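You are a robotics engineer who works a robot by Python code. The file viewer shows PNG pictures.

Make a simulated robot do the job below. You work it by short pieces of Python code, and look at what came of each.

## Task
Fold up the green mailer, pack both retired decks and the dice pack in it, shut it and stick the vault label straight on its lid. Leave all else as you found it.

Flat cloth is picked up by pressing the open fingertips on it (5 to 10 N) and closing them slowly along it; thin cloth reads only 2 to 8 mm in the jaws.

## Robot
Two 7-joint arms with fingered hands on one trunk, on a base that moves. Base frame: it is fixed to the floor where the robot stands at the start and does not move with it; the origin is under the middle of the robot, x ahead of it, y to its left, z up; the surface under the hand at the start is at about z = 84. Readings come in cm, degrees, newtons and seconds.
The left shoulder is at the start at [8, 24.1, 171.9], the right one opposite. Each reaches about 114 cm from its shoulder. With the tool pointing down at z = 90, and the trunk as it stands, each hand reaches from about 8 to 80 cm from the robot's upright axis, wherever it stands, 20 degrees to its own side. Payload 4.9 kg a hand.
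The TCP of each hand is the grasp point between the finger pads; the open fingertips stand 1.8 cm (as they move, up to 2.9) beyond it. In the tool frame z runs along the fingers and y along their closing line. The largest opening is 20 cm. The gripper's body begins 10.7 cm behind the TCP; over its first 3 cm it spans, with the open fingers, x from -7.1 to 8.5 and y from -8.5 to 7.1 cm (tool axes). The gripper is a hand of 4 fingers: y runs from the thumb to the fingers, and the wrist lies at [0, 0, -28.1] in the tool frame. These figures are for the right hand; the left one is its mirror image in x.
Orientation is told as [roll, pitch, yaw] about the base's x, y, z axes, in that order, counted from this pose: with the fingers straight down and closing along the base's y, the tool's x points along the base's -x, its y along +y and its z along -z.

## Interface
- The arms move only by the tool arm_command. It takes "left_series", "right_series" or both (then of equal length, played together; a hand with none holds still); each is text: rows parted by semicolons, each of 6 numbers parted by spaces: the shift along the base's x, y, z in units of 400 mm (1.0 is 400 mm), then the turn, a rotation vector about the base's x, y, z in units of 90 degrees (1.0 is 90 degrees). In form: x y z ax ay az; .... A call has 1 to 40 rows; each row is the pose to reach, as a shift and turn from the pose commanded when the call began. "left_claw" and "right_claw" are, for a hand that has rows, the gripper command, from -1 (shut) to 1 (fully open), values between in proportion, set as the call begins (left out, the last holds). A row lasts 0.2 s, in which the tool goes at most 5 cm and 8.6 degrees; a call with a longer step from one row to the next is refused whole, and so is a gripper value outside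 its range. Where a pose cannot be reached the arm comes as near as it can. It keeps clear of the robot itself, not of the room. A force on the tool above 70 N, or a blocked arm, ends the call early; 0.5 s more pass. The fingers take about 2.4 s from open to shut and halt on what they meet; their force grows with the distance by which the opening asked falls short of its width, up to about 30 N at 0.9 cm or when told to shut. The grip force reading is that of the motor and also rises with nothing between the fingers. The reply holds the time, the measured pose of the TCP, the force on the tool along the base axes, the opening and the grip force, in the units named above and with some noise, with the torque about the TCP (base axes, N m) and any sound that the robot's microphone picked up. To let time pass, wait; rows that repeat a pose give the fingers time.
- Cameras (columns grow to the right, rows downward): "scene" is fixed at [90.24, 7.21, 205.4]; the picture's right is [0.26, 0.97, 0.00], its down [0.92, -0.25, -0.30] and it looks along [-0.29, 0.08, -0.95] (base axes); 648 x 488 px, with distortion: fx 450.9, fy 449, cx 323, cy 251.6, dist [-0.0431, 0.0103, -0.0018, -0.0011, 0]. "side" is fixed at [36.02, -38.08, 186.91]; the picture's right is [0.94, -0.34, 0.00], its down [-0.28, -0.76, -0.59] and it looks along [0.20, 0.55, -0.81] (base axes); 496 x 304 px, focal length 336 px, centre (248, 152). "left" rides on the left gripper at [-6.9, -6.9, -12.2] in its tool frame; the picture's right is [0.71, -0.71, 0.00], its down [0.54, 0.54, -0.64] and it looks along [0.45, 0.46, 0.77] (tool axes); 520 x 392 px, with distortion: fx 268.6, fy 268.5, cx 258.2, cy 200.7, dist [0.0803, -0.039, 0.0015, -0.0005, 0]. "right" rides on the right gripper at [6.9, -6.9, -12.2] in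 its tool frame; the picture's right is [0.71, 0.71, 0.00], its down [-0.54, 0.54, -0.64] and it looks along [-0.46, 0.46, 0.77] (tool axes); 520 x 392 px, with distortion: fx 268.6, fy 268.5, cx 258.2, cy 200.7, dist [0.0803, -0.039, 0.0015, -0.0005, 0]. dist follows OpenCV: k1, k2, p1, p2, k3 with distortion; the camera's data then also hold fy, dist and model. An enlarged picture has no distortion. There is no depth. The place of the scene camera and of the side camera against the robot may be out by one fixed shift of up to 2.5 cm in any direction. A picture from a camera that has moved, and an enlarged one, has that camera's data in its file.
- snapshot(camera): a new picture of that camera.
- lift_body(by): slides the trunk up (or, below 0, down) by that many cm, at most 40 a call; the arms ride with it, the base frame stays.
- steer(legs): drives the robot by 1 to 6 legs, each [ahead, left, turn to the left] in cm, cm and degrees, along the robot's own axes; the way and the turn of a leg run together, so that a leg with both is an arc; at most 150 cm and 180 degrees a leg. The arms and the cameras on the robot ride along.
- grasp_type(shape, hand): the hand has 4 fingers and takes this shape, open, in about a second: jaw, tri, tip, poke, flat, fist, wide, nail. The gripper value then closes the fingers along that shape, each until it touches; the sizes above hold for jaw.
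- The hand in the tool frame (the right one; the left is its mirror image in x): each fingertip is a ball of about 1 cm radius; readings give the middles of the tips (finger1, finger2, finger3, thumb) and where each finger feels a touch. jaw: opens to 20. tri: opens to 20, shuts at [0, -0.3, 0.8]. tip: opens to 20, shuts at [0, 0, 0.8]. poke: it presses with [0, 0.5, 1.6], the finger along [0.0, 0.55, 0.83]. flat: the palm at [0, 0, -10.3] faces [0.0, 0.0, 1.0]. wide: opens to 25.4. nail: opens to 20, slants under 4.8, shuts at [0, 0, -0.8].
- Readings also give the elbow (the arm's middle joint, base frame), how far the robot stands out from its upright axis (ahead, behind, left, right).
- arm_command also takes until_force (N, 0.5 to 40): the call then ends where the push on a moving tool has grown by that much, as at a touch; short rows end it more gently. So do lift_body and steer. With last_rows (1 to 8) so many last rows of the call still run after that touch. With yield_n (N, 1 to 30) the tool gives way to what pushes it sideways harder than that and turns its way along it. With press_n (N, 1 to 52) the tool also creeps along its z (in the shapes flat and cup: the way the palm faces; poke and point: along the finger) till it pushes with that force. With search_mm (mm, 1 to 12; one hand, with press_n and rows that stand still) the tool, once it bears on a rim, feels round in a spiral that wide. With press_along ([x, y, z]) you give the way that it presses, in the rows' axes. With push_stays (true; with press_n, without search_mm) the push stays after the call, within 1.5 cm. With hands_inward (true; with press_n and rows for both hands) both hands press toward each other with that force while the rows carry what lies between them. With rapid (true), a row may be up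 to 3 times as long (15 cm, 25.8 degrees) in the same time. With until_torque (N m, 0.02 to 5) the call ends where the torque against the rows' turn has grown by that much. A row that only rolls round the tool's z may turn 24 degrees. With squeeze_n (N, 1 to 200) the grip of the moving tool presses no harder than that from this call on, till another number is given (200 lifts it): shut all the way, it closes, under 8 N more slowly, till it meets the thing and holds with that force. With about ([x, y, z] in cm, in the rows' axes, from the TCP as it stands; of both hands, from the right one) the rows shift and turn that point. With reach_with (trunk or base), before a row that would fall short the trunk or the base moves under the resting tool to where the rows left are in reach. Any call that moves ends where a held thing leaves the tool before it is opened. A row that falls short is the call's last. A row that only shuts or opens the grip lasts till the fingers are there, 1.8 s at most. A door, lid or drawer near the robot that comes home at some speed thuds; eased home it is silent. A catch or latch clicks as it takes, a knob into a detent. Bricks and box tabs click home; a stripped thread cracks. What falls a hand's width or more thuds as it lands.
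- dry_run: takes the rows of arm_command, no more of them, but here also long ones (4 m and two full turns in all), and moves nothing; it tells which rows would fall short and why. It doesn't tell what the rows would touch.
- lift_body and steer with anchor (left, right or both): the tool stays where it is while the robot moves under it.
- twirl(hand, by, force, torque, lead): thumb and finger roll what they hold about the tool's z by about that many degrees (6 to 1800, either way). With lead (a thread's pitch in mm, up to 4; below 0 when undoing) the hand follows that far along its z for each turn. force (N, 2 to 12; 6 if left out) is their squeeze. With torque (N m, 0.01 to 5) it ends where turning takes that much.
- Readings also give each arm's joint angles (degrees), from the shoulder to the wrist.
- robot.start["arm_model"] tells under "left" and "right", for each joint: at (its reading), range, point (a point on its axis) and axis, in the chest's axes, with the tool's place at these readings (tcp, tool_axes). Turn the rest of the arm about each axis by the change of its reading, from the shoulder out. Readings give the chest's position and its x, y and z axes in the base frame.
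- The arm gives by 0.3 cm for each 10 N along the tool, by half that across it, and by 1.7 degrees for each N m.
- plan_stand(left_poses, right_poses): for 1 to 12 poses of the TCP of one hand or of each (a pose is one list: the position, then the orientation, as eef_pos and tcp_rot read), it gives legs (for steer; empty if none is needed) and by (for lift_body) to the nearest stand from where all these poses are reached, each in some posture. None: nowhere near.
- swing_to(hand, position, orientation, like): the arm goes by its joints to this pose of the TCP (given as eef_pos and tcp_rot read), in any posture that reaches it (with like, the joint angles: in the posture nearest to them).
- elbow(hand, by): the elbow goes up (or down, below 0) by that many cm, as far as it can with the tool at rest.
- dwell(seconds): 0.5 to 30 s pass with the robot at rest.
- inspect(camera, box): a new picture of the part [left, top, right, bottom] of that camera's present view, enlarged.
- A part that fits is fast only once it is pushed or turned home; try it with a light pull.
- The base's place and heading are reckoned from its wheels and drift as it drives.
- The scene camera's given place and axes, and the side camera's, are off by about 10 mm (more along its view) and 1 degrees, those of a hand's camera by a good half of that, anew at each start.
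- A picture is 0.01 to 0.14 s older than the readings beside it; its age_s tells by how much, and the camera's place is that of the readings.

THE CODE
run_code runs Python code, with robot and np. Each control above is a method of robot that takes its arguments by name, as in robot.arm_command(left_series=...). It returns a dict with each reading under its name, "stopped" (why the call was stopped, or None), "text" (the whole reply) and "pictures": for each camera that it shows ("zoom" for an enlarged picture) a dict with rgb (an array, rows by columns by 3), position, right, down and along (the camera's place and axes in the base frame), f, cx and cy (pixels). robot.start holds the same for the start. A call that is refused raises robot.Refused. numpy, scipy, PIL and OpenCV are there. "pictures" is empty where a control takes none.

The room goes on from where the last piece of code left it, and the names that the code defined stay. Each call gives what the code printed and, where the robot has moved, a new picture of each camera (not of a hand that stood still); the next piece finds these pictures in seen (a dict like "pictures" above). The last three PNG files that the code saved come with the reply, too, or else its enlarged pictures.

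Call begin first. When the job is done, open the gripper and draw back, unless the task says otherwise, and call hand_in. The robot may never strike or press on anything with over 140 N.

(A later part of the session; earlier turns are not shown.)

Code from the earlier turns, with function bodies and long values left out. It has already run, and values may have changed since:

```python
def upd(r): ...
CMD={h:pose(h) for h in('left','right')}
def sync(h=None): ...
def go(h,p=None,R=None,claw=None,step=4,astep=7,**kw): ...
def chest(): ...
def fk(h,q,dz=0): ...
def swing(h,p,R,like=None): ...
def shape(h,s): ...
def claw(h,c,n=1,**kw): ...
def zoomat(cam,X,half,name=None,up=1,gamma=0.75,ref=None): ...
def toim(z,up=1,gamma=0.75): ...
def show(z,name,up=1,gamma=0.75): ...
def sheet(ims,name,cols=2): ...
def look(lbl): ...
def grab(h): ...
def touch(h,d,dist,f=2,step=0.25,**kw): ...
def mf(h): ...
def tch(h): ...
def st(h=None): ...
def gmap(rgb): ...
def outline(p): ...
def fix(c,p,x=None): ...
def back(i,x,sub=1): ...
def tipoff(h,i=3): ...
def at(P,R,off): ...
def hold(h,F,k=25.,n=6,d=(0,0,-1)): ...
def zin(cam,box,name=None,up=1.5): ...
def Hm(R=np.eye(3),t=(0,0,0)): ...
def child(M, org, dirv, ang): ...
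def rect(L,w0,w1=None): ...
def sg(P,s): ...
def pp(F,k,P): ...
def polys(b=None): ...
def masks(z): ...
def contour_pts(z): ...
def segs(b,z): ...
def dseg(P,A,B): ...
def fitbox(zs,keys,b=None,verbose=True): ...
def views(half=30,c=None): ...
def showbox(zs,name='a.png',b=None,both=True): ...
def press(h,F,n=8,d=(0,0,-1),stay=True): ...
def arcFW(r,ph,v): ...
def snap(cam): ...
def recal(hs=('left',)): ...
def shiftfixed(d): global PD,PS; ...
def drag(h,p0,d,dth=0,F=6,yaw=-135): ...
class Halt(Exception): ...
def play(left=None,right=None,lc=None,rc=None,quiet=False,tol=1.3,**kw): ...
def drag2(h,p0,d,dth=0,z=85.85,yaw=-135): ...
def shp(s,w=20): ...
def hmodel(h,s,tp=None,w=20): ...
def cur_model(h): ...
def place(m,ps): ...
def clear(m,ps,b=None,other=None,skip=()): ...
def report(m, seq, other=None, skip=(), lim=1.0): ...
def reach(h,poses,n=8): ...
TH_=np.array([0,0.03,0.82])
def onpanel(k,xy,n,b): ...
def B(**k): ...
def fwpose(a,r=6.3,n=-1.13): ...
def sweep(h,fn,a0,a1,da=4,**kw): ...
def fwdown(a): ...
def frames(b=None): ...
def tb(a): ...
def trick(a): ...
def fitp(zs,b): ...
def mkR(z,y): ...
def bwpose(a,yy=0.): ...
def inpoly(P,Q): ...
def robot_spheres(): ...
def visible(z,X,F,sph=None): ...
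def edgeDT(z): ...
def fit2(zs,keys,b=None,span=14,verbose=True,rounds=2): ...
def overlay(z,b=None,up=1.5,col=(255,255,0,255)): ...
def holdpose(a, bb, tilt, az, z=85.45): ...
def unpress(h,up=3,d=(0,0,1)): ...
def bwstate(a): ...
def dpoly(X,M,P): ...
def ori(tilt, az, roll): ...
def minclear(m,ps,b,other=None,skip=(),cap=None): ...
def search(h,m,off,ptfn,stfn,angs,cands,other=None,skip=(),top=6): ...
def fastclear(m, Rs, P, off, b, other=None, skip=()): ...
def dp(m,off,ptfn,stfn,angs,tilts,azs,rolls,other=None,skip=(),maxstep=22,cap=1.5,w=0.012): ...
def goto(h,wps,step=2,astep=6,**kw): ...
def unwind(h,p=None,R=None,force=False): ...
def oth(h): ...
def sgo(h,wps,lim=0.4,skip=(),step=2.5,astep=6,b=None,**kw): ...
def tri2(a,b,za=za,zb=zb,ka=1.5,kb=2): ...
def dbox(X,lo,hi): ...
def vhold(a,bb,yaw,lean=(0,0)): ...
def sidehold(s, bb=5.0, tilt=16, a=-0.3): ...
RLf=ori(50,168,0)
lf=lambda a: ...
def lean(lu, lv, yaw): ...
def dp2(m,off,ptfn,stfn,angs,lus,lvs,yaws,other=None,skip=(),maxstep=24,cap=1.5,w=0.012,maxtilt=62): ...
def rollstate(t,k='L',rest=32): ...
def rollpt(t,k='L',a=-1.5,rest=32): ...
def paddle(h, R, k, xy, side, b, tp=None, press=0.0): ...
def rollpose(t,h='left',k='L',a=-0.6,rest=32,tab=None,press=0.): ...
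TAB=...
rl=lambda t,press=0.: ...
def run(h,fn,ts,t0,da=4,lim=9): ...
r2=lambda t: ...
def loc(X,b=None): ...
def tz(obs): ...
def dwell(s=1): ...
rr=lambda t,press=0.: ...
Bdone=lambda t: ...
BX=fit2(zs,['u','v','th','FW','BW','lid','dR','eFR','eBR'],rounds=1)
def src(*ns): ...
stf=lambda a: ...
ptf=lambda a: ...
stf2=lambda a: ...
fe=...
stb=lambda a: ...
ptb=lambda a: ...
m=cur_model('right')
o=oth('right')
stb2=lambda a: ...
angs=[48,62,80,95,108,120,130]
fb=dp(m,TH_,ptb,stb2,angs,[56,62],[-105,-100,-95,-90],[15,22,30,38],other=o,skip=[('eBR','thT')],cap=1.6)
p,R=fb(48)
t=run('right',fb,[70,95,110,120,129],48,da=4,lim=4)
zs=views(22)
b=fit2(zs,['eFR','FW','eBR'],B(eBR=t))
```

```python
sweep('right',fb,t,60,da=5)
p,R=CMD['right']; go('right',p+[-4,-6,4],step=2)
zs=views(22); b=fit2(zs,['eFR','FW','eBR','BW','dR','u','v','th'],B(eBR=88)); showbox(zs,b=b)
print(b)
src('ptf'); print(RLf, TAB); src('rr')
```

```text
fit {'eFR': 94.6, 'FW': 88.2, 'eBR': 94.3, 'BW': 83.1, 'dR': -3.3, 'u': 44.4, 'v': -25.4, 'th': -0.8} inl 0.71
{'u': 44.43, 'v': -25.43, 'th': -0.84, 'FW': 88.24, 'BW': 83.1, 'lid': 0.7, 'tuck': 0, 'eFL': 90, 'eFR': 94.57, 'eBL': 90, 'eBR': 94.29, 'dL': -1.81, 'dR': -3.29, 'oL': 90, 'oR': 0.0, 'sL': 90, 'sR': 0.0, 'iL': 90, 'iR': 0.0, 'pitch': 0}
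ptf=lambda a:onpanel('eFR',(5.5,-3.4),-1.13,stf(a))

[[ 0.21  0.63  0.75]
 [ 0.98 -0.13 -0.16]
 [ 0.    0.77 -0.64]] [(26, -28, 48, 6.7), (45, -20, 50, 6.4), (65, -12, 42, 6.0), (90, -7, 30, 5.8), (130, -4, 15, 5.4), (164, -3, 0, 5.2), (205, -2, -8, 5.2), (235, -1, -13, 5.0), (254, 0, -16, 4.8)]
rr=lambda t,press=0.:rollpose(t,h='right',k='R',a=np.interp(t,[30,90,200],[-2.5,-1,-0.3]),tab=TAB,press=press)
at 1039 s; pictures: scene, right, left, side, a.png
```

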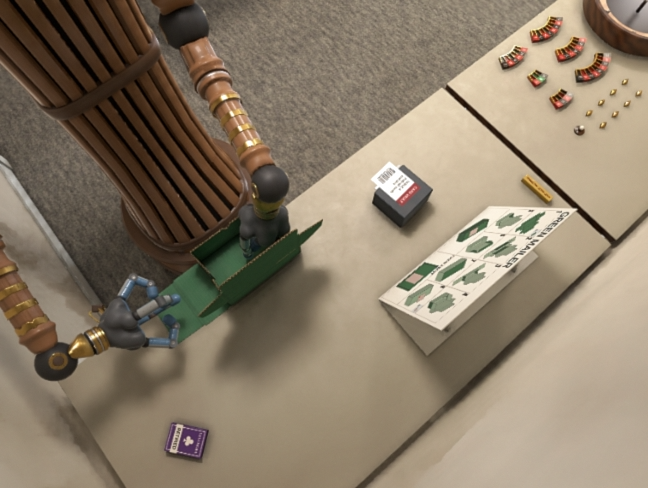

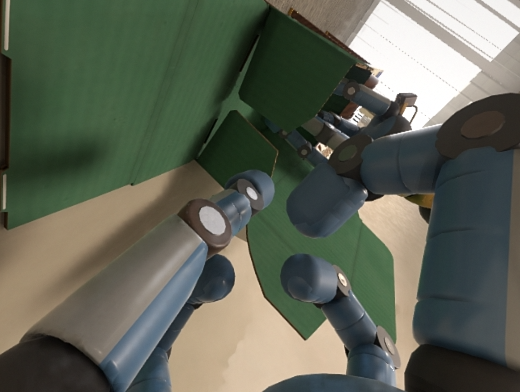

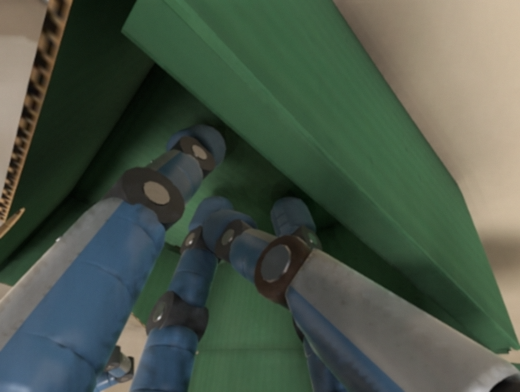

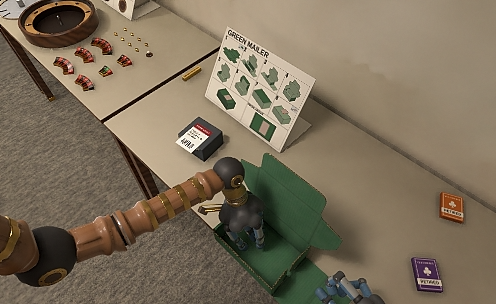

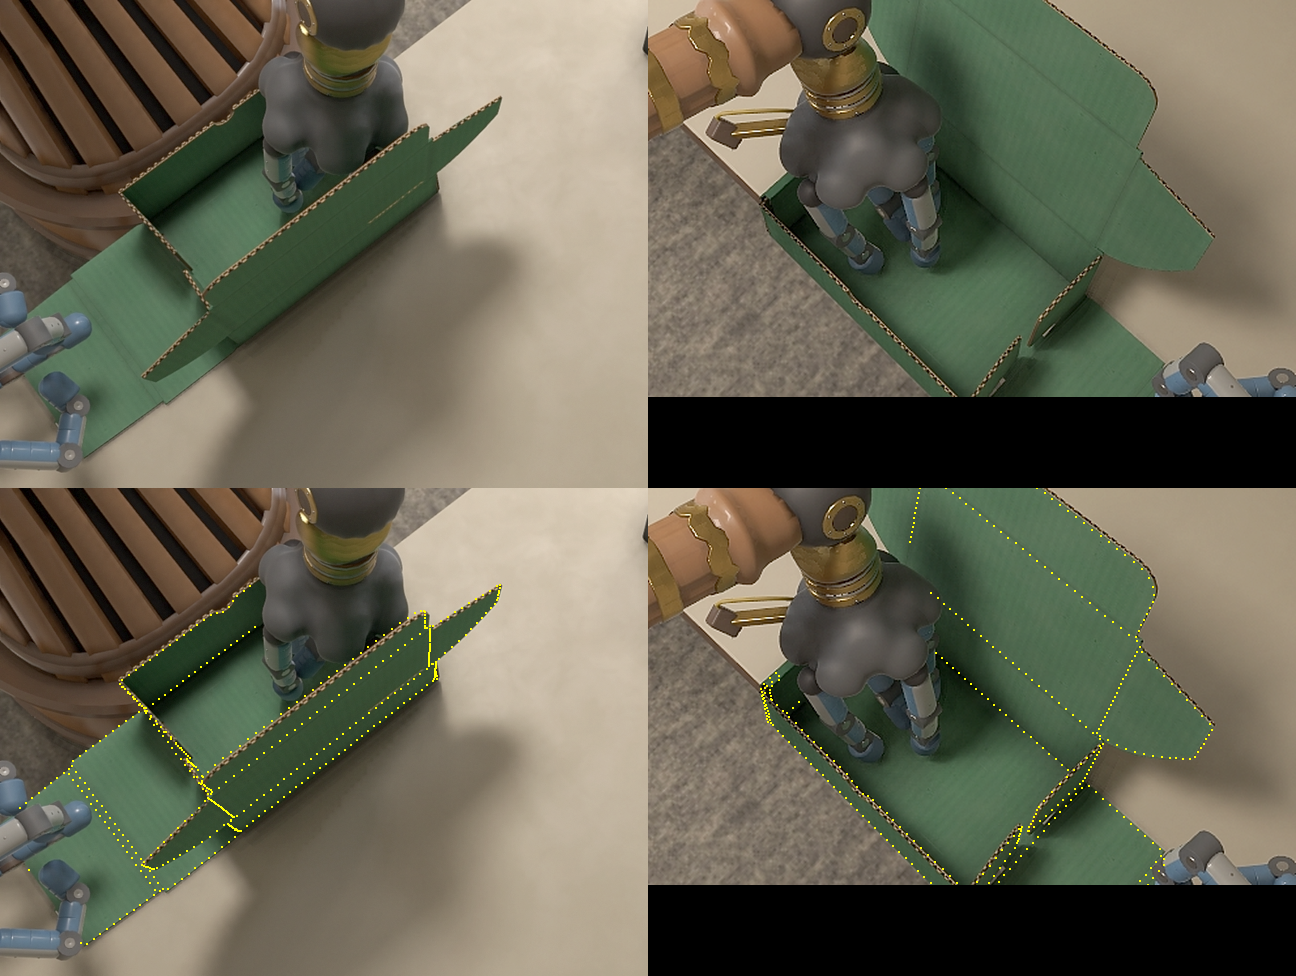

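```python
BX.update({k:b[k] for k in('eFR','FW','eBR','BW','dR','u','v')}); BX['th']=-1.0
F=frames(BX); print(pp(F,'oR',[[6.4,7.7,0],[6.4,-7.7,0],[0,7.7,0]]).round(2))
sg=1 if pp(F,'oR',[6.4,7.7,0])[0][0]<44 else -1
def ptl(a):
    P=onpanel('oR',(6.4,sg*6.8),-1.13,B(oR=a)); P[0]=37.35+np.interp(P[2],[84.2,85.3,87],[0,0.45,1.0]); return P
for az in(-168,-155,-145):
    RL=ori(50,az,0); lfr=lambda a:at(ptl(a),RL,TH_)
    print(az)
    for a in(-12,0,10,20,35,50,60): print(a,ptl(a).round(1),{k:v for k,v in clear(m,lfr(a),B(oR=max(a,0)),o,[('oR','thT')]).items() if v[0]<1.5})
    reach('right',[lfr(a) for a in(-12,20,60)],3)
```

```text
[[ 51.81 -43.56  84.13]
 [ 36.42 -43.29  84.13]
 [ 51.93 -37.16  84.13]]
-168
-12 [ 37.4 -42.9  81.7] {'oR': (1.1, 'thd'), 'iR': (0.3, 'f3d'), 'table': (0.5, 'thT')}
0 [ 37.4 -43.3  83. ] {'oR': (-0.2, 'thd'), 'sR': (0.7, 'thd'), 'iR': (0.9, 'f3d'), 'table': (0.5, 'thT')}
10 [ 37.4 -43.4  84.1] {'oR': (-0.2, 'thd'), 'sR': (0.7, 'thd'), 'iR': (0.3, 'f3d'), 'table': (0.5, 'thT')}
20 [ 37.8 -43.3  85.3] {'oR': (-0.1, 'thd'), 'sR': (0.6, 'thd'), 'iR': (0.2, 'f3d'), 'table': (0.6, 'thT')}
35 [ 38.3 -42.8  86.9] {'oR': (-0.1, 'thd'), 'sR': (0.5, 'thd'), 'iR': (0.6, 'f3T')}
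50 [ 38.4 -41.9  88.3] {'FW': (1.4, 'f1d'), 'eFR': (1.4, 'f1d'), 'oR': (-0.0, 'thd'), 'sR': (0.6, 'thd'), 'iR': (1.1, 'thd')}
60 [ 38.4 -41.1  89.1] {'FW': (1.3, 'f1d'), 'eFR': (1.3, 'f1d'), 'oR': (-0.0, 'thd'), 'sR': (0.7, 'thd'), 'iR': (0.3, 'f2T')}
right (row,err,q4,q6,q7,col,elbow v) [(0, np.float64(0.0), 85, -16, -45, 22, -47), (1, np.float64(0.0), 92, -21, -39, 21, -47), (2, np.float64(0.0), 98, -24, -25, 21, -47)]
-155
-12 [ 37.4 -42.9  81.7] {'oR': (1.1, 'thd'), 'sR': (1.1, 'f3T'), 'iR': (-1.0, 'f3d'), 'table': (0.5, 'thT')}
0 [ 37.4 -43.3  83. ] {'oR': (-0.2, 'thd'), 'sR': (0.5, 'thd'), 'iR': (0.3, 'f3d'), 'table': (0.5, 'thT')}
10 [ 37.4 -43.4  84.1] {'oR': (-0.1, 'thd'), 'sR': (0.6, 'thd'), 'iR': (-0.9, 'f3d'), 'table': (0.5, 'thT')}
20 [ 37.8 -43.3  85.3] {'oR': (-0.1, 'thd'), 'sR': (0.4, 'thd'), 'iR': (-0.7, 'f3d'), 'table': (0.6, 'thT')}
35 [ 38.3 -42.8  86.9] {'oR': (0.0, 'thd'), 'sR': (0.5, 'thd'), 'iR': (0.3, 'f3T')}
50 [ 38.4 -41.9  88.3] {'oR': (0.1, 'thd'), 'sR': (0.7, 'thd'), 'iR': (0.9, 'f2T')}
60 [ 38.4 -41.1  89.1] {'oR': (0.2, 'thd'), 'sR': (0.8, 'thd'), 'iR': (0.0, 'f2T')}
right (row,err,q4,q6,q7,col,elbow v) [(0, np.float64(0.0), 84, -32, -78, 20, -46), (1, np.float64(0.0), 90, -35, -71, 20, -45), (2, np.float64(0.0), 97, -36, -60, 21, -46)]
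-145
-12 [ 37.4 -42.9  81.7] {'oR': (1.0, 'thd'), 'sR': (1.1, 'f3T'), 'iR': (-1.0, 'f3d'), 'table': (-0.4, 'f3d')}
0 [ 37.4 -43.3  83. ] {'oR': (-0.2, 'thd'), 'sR': (0.3, 'thd'), 'iR': (0.3, 'f3d'), 'table': (0.5, 'thT')}
10 [ 37.4 -43.4  84.1] {'oR': (-0.1, 'thd'), 'sR': (0.4, 'thd'), 'iR': (-0.9, 'f3d'), 'table': (0.5, 'thT')}
20 [ 37.8 -43.3  85.3] {'oR': (-0.0, 'thd'), 'sR': (0.3, 'thd'), 'iR': (-1.1, 'f3T'), 'table': (0.6, 'thT')}
35 [ 38.3 -42.8  86.9] {'oR': (0.1, 'thd'), 'sR': (0.5, 'thd'), 'iR': (0.4, 'f3T')}
50 [ 38.4 -41.9  88.3] {'oR': (0.2, 'thd'), 'sR': (0.7, 'thd'), 'iR': (0.7, 'f2T')}
60 [ 38.4 -41.1  89.1] {'oR': (0.3, 'thd'), 'sR': (0.9, 'thd'), 'iR': (-0.2, 'f2T')}
right (row,err,q4,q6,q7,col,elbow v) [(0, np.float64(0.0), 82, -44, -87, 21, -46), (1, np.float64(0.0), 89, -47, -82, 20, -46), (2, np.float64(0.0), 96, -47, -73, 20, -46)]
at 1039 s; pictures: none, as the robot has not moved
```

```python
RL=ori(50,-168,0); lfr=lambda a:at(ptl(a),RL,TH_)
p,R=lfr(-12)
sgo('right',[(np.array([36,-48,97.]),ori(50,-130,10)),(np.array([32,-44,93.]),R),(p+[-4.5,0,0],R),(p+[-1,0,0],R)],lim=0.2)
st('right')
r=snap('right'); showbox([r],b=BX)
```

```text
R p [ 35.78 -43.08  82.13] rpy [ 49.9  -0.3 -77.9] F [-0.5   0.34 -0.9 ] w 0.0 gf 0.1 elb [ -4. -24. 129.] q [  89  -40  -26   86   45  -50 -112]
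at 1044 s; pictures: scene, right, side, a.png
```

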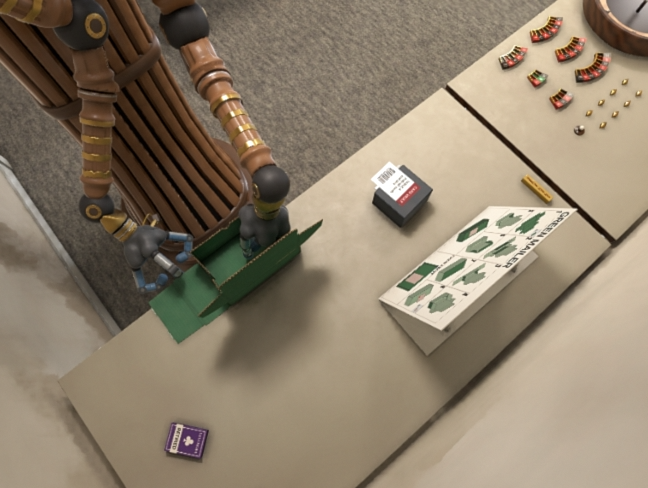

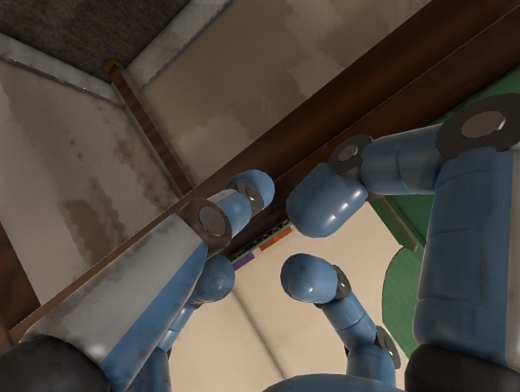

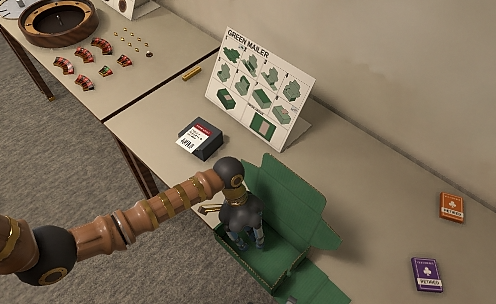

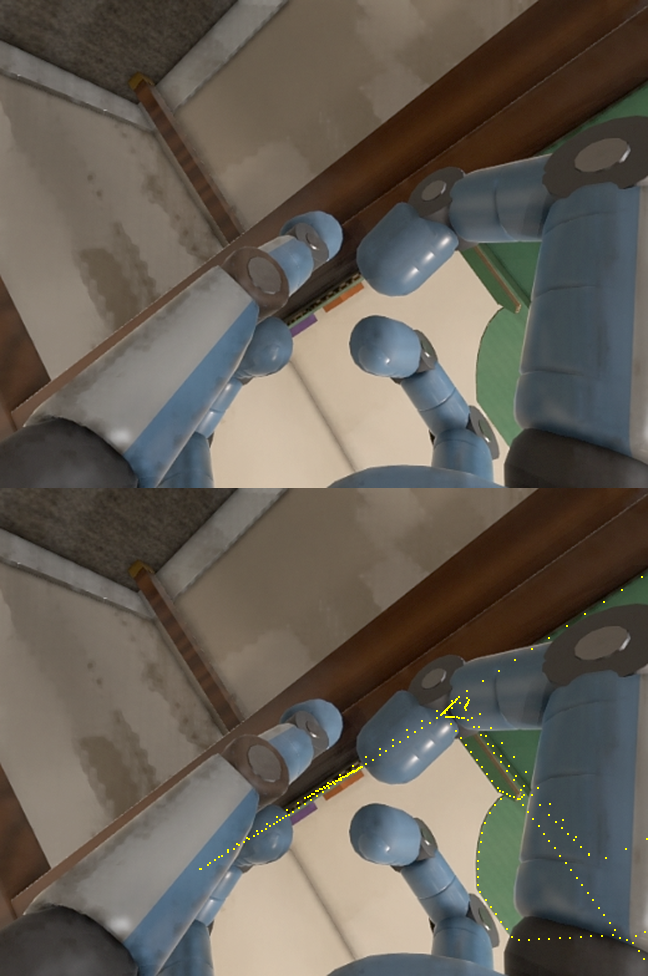

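```python
c0=CMD['right']
r=upd(robot.elbow(hand='right',by=-6)); sync('right'); st('right')
go('right',*lfr(-12),step=0.5)
t=run('right',lfr,[0,8,18,32,46,60],-12,da=3,lim=6)
st()
zs=views(24); b=fit2(zs,['oR','iR'],B(oR=t)); showbox(zs,b=b)
```

```text
R p [ 35.74 -43.07  82.14] rpy [ 49.9  -0.3 -77.9] F [ 0.3   0.41 -0.5 ] w 0.0 gf 0.0 elb [-10. -27. 127.] q [  74  -35  -26   86   49  -42 -102] 
0 [-0.11 -0.05 -0.3 ] 0.32 {'th': [36.33, -43.56, 84.1]} [-3.88 -0.32 21.08]
8 [ 0.4   0.15 -1.27] 1.34 {'th': [36.49, -43.57, 84.94]} [-1.34 -0.7  19.71]
18 [-1.57 -0.68 -2.26] 2.84 {'th': [36.62, -43.48, 85.8]} [-1.54  0.5  20.58]
32 [-0.84 -0.3  -2.72] 2.86 {'th': [37.43, -42.71, 87.25]} [ 3.84  0.83 16.55]
46 [-0.72 -0.67 -2.09] 2.31 {'th': [38.3, -41.54, 88.72]} [ 3.81  1.78 20.8 ]
60 [-0.64 -1.23 -2.02] 2.45 {'th': [38.23, -40.37, 89.56]} [ 4.13  0.47 19.24]
L p [ 44.68 -21.08  87.17] rpy [ 15.7   0.9 178.9] F [ 4.13  0.47 19.24] w 0.0 gf 0.1 elb [  4.  -6. 122.] q [-34   8  24  77  12 -81 -82] {'f1': [41.05, -21.82, 84.4], 'f3': [48.2, -21.72, 84.22]}
R p [ 37.62 -41.18  89.64] rpy [ 49.9  -0.3 -77.9] F [-0.64 -1.23 -2.02] w 0.0 gf 0.1 elb [-10. -23. 130.] q [ 75 -42 -29  99  38 -46 -92] {'th': [38.23, -40.37, 89.56]}
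fit {'oR': 61.0, 'iR': 0.6} inl 0.78
at 1058 s; pictures: scene, right, side, a.png
```

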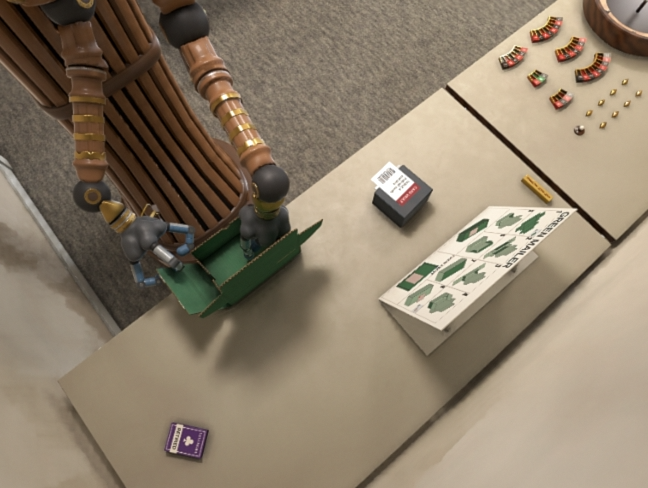

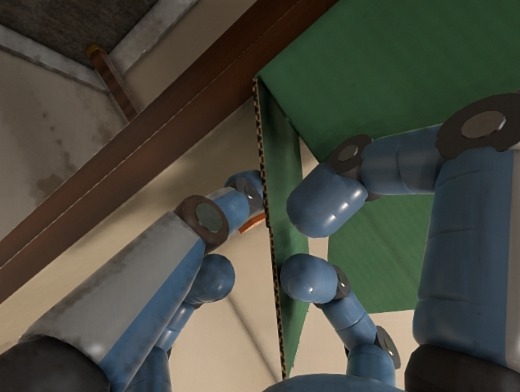

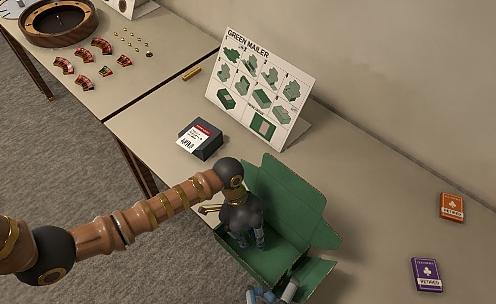

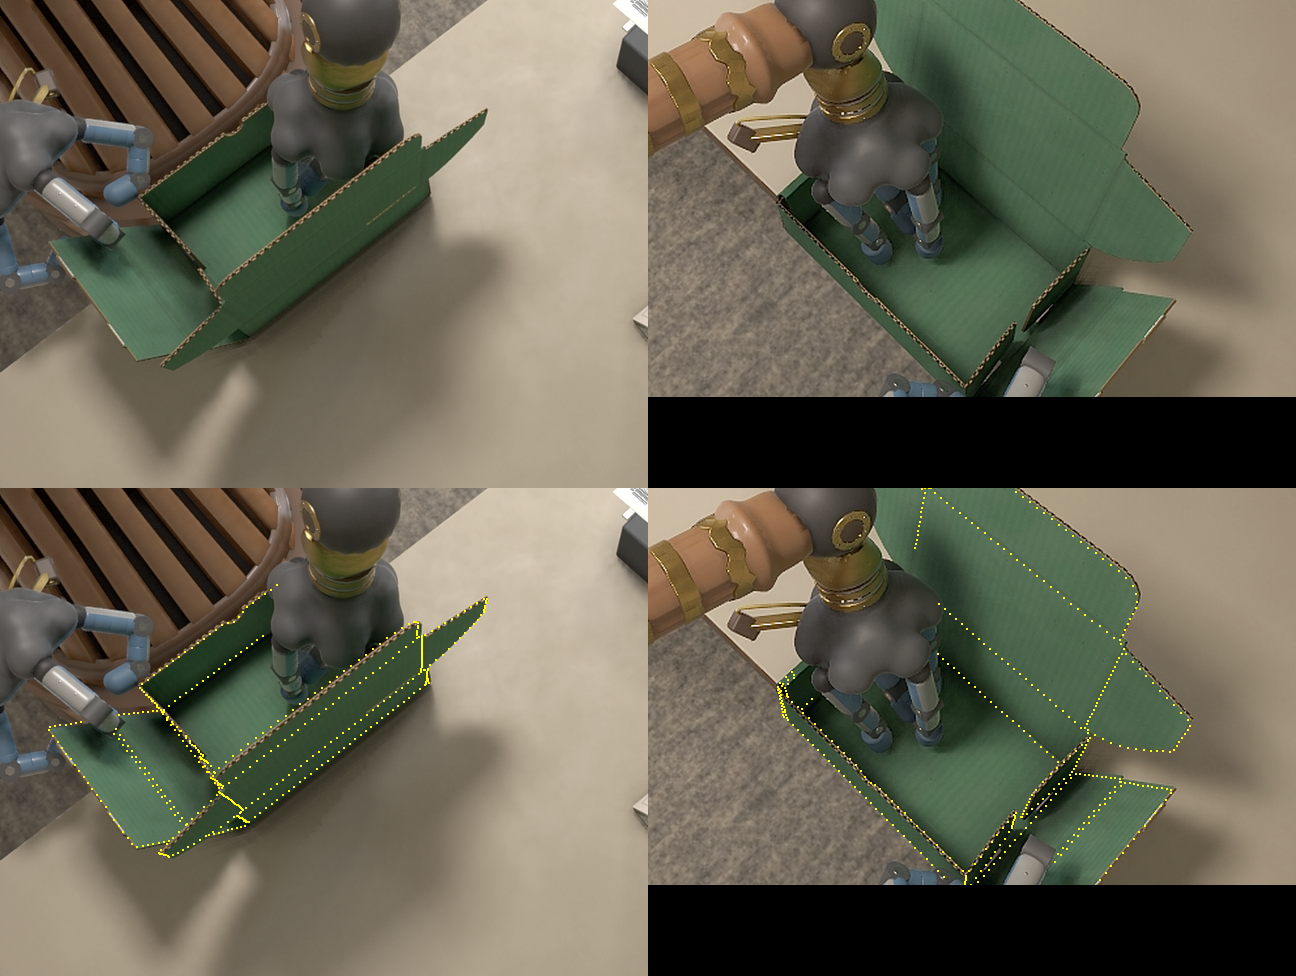

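```python
sweep('right',lfr,60,31,da=4)
p,R=CMD['right']; go('right',p+[-6,0,0],step=1.5)
go('right',np.array([31,-50,101.]),ori(40,-135,0),step=2.5)
zs=views(24); b=fit2(zs,['oR','iR','u','v','th','FW','eFR','eBR'],B(oR=32)); showbox(zs,b=b); st()
```

```text
fit {'oR': 33.5, 'iR': 1.2, 'u': 44.5, 'v': -25.5, 'th': -0.6, 'FW': 88.4, 'eFR': 95.4, 'eBR': 92.7} inl 0.73
L p [ 44.36 -21.02  87.07] rpy [ 15.4   1.3 178.9] F [ 1.75  1.39 17.9 ] w 19.54 gf 0.1 elb [  4.  -6. 122.] q [-34   8  24  78  12 -81 -82] {'f1': [41.49, -21.73, 84.34], 'f3': [47.79, -21.66, 84.35]}
R p [ 30.71 -50.14 101.01] rpy [ 39.6  -0.2 -45. ] F [0.47 0.77 0.  ] w 0.0 gf 0.1 elb [-10. -32. 125.] q [ 68 -28 -23 119  29 -94 -91]
at 1064 s; pictures: scene, right, left, side, a.png
```

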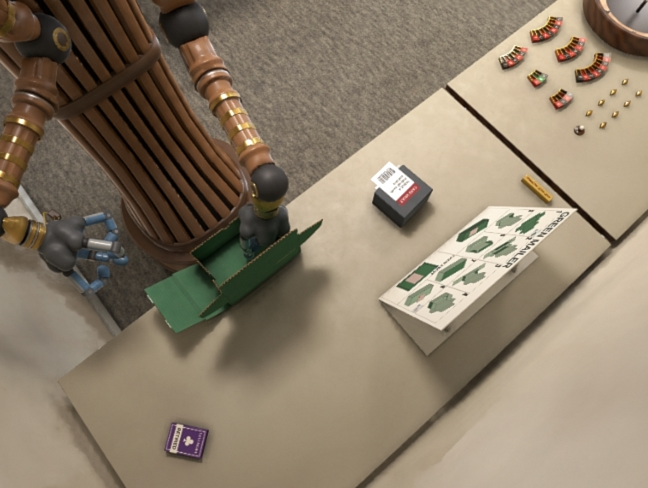

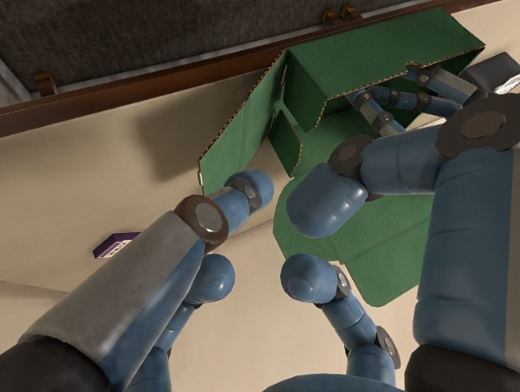

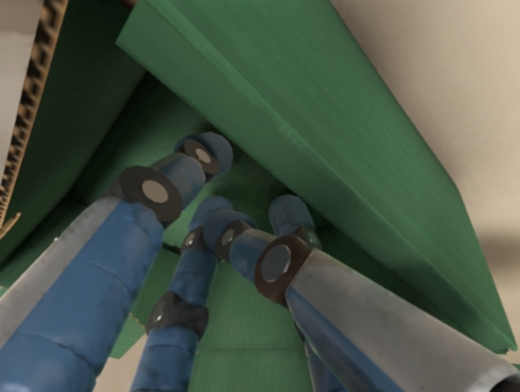

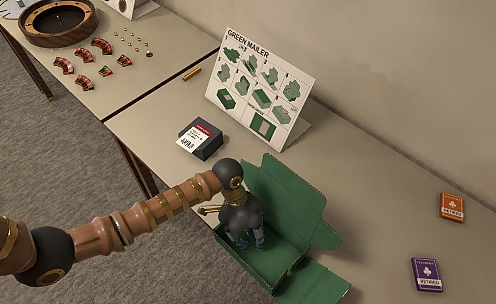

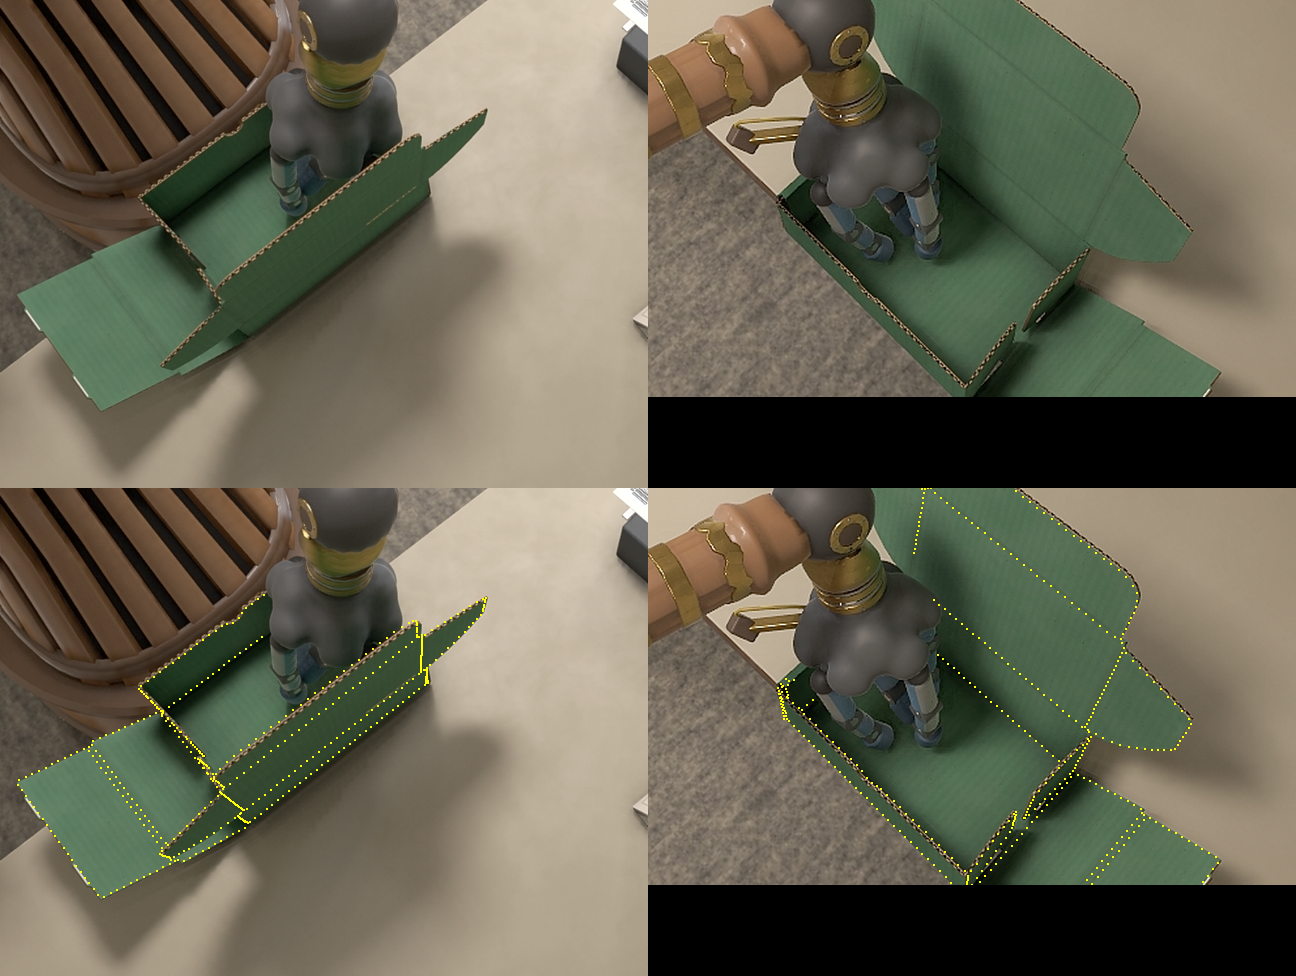

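```python
BX.update({k:b[k] for k in('oR','u','v','FW','eFR','eBR')}); BX['th']=-0.8
mFr=hmodel('right','flat'); o=oth('right')
SK=[('iR','f1T'),('iR','f2T'),('iR','f3T')]
for t in(26,33,45,65,90,110,130,150,164,180,200):
    ps=rr(t); bb=rollstate(max(t,33),'R')
    print(t,ps[0].round(1),{k:v for k,v in clear(mFr,ps,bb,o,SK).items() if v[0]<1.5 or (k in('hand','wall') and v[0]<8)})
reach('right',[rr(t) for t in(26,45,65,90,130,164)],6)
print(BX)
```

```text
26 [ 41.1 -55.   88.4] {'iR': (1.3, 'f2d'), 'table': (1.2, 'f1T'), 'wall': (4.8, 'wrist')}
33 [ 41.3 -54.2  90.1] {'iR': (-0.5, 'f2d'), 'wall': (5.2, 'wrist')}
45 [ 41.8 -51.7  93.4] {'iR': (-0.0, 'f2d'), 'wall': (7.1, 'wrist')}
65 [ 42.5 -46.7  97.1] {'iR': (0.3, 'f2d')}
90 [ 43.2 -40.4  99. ] {'iR': (0.4, 'f2d')}
110 [ 43.5 -38.1  99. ] {'iR': (0.6, 'f2d')}
130 [ 43.8 -35.9  98.4] {'iR': (0.7, 'f2d'), 'hand': (6.2, 'f2T')}
150 [ 44.1 -34.   97.1] {'iR': (0.8, 'f2d'), 'hand': (4.1, 'f2d')}
164 [ 44.2 -32.9  96. ] {'iR': (0.8, 'f1d'), 'hand': (2.5, 'f2p')}
180 [ 44.4 -32.1  94.6] {'iR': (0.8, 'f1d'), 'hand': (1.0, 'f2p')}
200 [ 44.4 -32.   92.6] {'iR': (0.7, 'f1d'), 'hand': (-0.2, 'f2p')}
right (row,err,q4,q6,q7,col,elbow v) [(0, np.float64(0.0), 70, -83, -138, 30, -53), (1, np.float64(0.0), 78, -90, -124, 29, -52), (2, np.float64(0.0), 90, -92, -108, 28, -51), (3, np.float64(0.0), 98, -92, -91, 27, -50), (4, np.float64(0.0), 98, -94, -78, 28, -50), (5, np.float64(0.0), 91, -95, -67, 29, -48)]
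{'u': 44.45, 'v': -25.49, 'th': -0.8, 'FW': 88.43, 'BW': 83.1, 'lid': 0.7, 'tuck': 0, 'eFL': 90, 'eFR': 95.36, 'eBL': 90, 'eBR': 92.73, 'dL': -1.81, 'dR': -3.29, 'oL': 90, 'oR': 33.49, 'sL': 90, 'sR': 0.0, 'iL': 90, 'iR': 0.0, 'pitch': 0}
at 1064 s; pictures: none, as the robot has not moved
```

```python
shape('right','flat'); sync('right')
p,R=rr(25)
sgo('right',[(np.array([29,-54,96.]),None),(p+[-11,0,1.5],R),(p+[-6,0,0],R),(p,R)],lim=0.3)
st('right')
zs=views(26); showbox(zs,both=False)
```

```text
R p [ 41.32 -55.02  88.23] rpy [ 52.  -24.1 -12.9] F [-0.17 -0.36  0.  ] w 19.53 gf 0.0 elb [ -1. -53. 121.] q [  57    1  -22   70   56  -84 -138]
at 1068 s; pictures: scene, right, left, side, a.png
```

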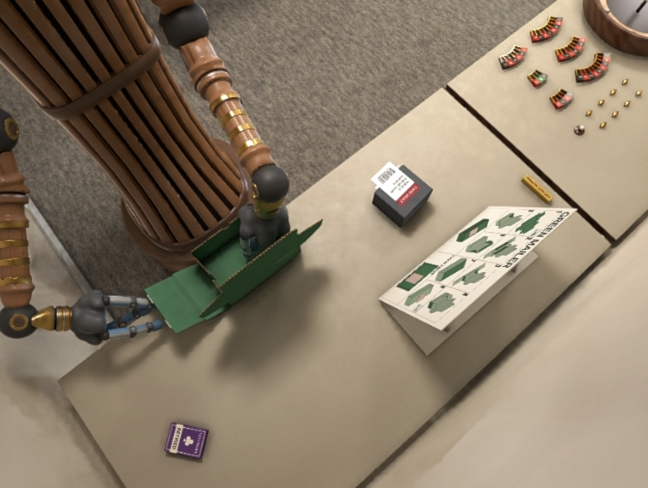

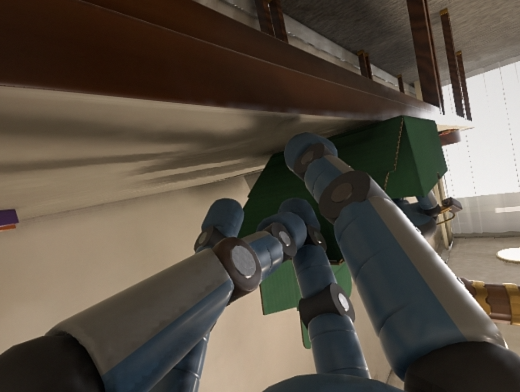

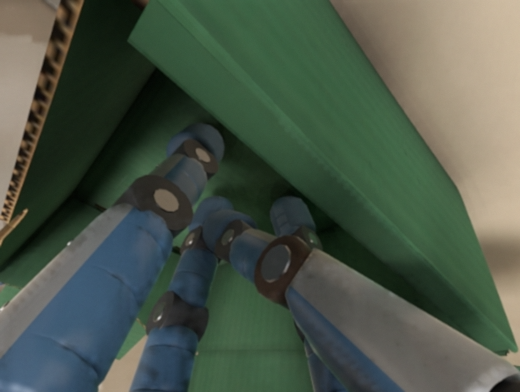

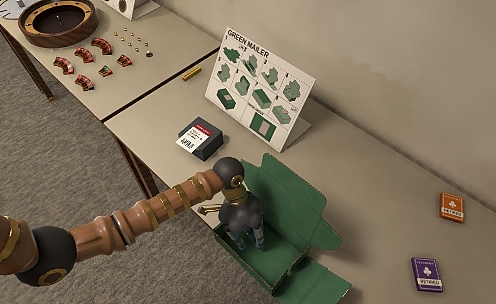

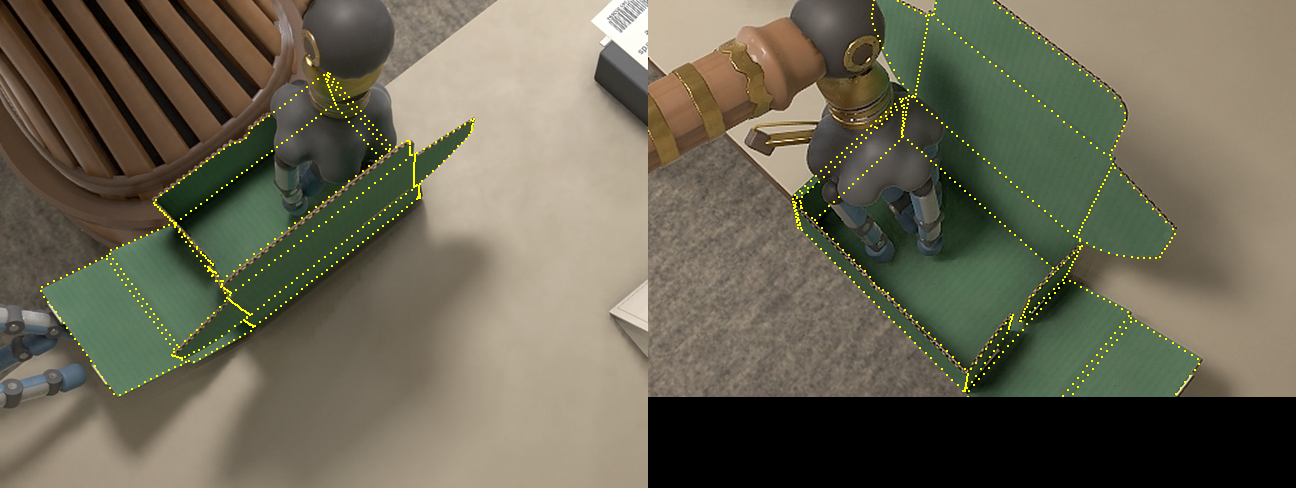

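```python
t=run('right',rr,[36,50,65,80,92,110],25,da=3,lim=7)
zs=views(24); b=fit2(zs,['oR','sR','iR'],rollstate(t,'R')); showbox(zs,b=b)
```

```text
36 [-0.07 -0.01 -0.16] 0.18 None [-2.69  3.14 21.23]
50 [-0.25 -0.38 -0.27] 0.53 None [ 0.44  3.1  18.48]
65 [ 0.11 -0.75 -0.44] 0.88 {'f2': [42.45, -42.58, 98.71]} [ 2.42  3.37 19.76]
80 [-0.02 -0.61  0.24] 0.65 {'f2': [42.93, -38.99, 99.29]} [ 0.53  1.12 21.4 ]
92 [-0.24 -1.25  1.  ] 1.62 {'f2': [43.37, -36.32, 99.35]} [-0.15  1.04 20.19]
110 [ 0.03 -1.24  1.34] 1.82 {'f2': [43.64, -34.09, 99.01]} [-0.07 -0.45 20.36]
fit {'oR': 89.8, 'sR': 26.2, 'iR': 10.4} inl 0.76
at 1082 s; pictures: scene, right, side, a.png
```

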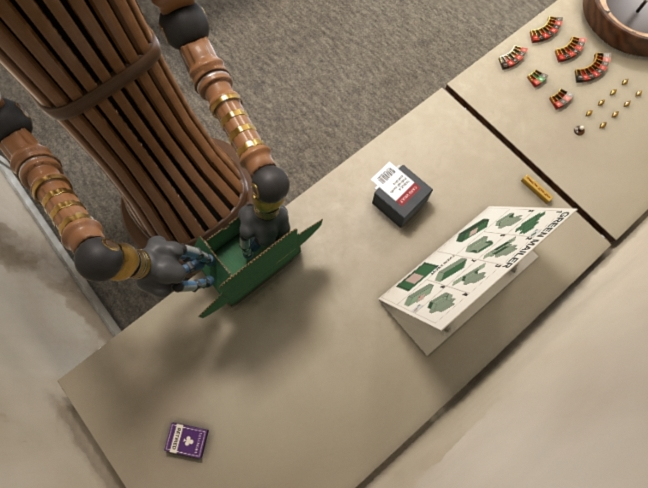

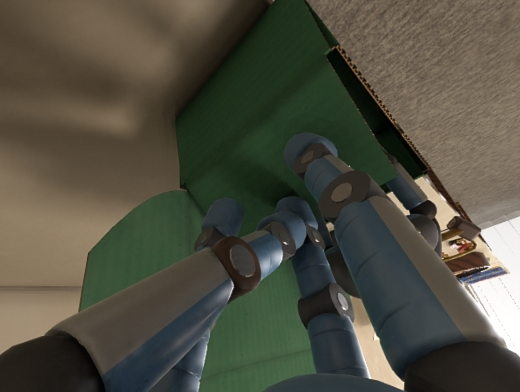

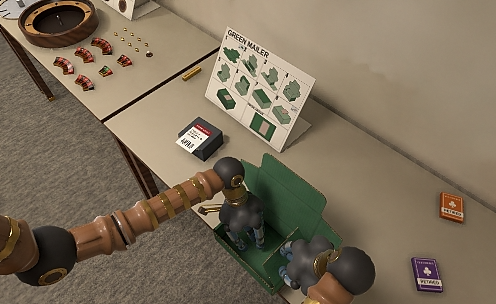

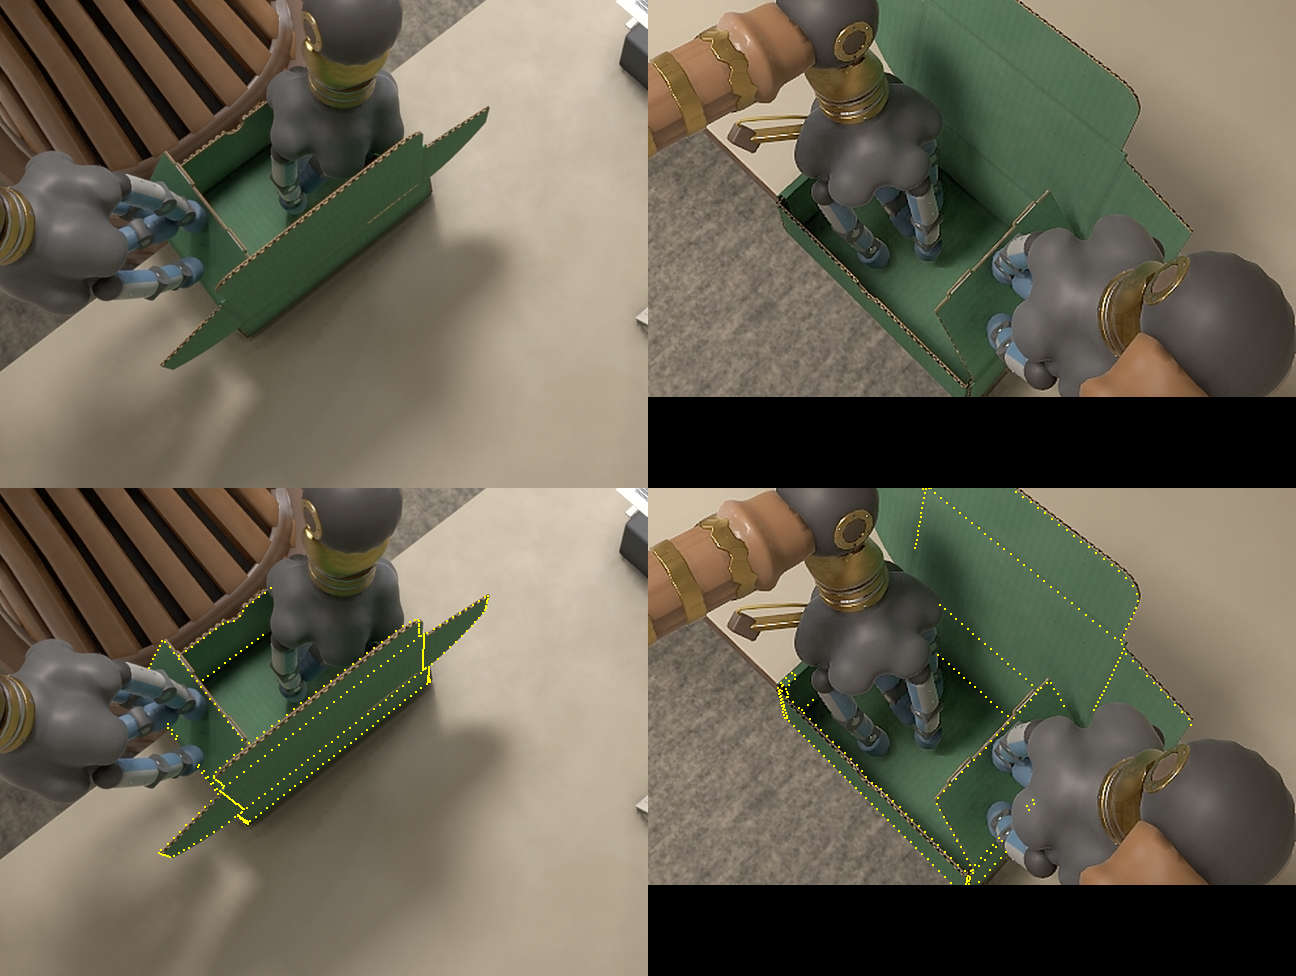

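```python
t=run('right',rr,[130,150,166],110,da=4,lim=7)
zs=views(24); b=fit2(zs,['oR','sR','iR'],rollstate(t,'R')); showbox(zs,'b.png',b=b,both=False)
# let it spring back slowly: retrace
sweep('right',rr,t,95,da=5)
sweep('right',rr,95,70,da=3)
p,R=CMD['right']; go('right',p+[-2,-5,5],step=2)
zs=views(24); b=fit2(zs,['oR','sR','iR'],B(oR=60,sR=25,iR=25),span=20); showbox(zs,b=b); st()
```

```text
130 [-0.48 -1.78  1.12] 2.16 {'f2': [43.66, -32.17, 97.82]} [ 1.89 -0.49 19.72]
150 [ 0.18 -0.12  1.54] 1.55 {'f2': [44.06, -30.03, 96.13]} [ 1.85  1.36 17.35]
166 [-0.48 -1.19  2.09] 2.45 {'f1': [40.91, -32.75, 92.71]} [-1.09  2.11 22.23]
fit {'oR': 94.0, 'sR': 46.1, 'iR': 57.7} inl 0.74
fit {'oR': 68.0, 'sR': 21.8, 'iR': 29.4} inl 0.78
L p [ 44.26 -20.98  87.14] rpy [ 15.4   0.2 178.6] F [-2.38  1.99 19.2 ] w 19.56 gf 0.1 elb [  4.  -6. 122.] q [-34   8  24  77  12 -82 -82] {'f1': [40.61, -21.8, 84.33], 'f3': [47.96, -21.62, 84.3]}
R p [ 40.72 -50.36 102.8 ] rpy [ 40.4 -10.   -4.9] F [-0.35 -0.28  0.8 ] w 19.52 gf 0.0 elb [ -2. -50. 121.] q [  53   -2  -28  101   41 -103 -106]
at 1096 s; pictures: scene, right, left, side, b.png, a.png
```

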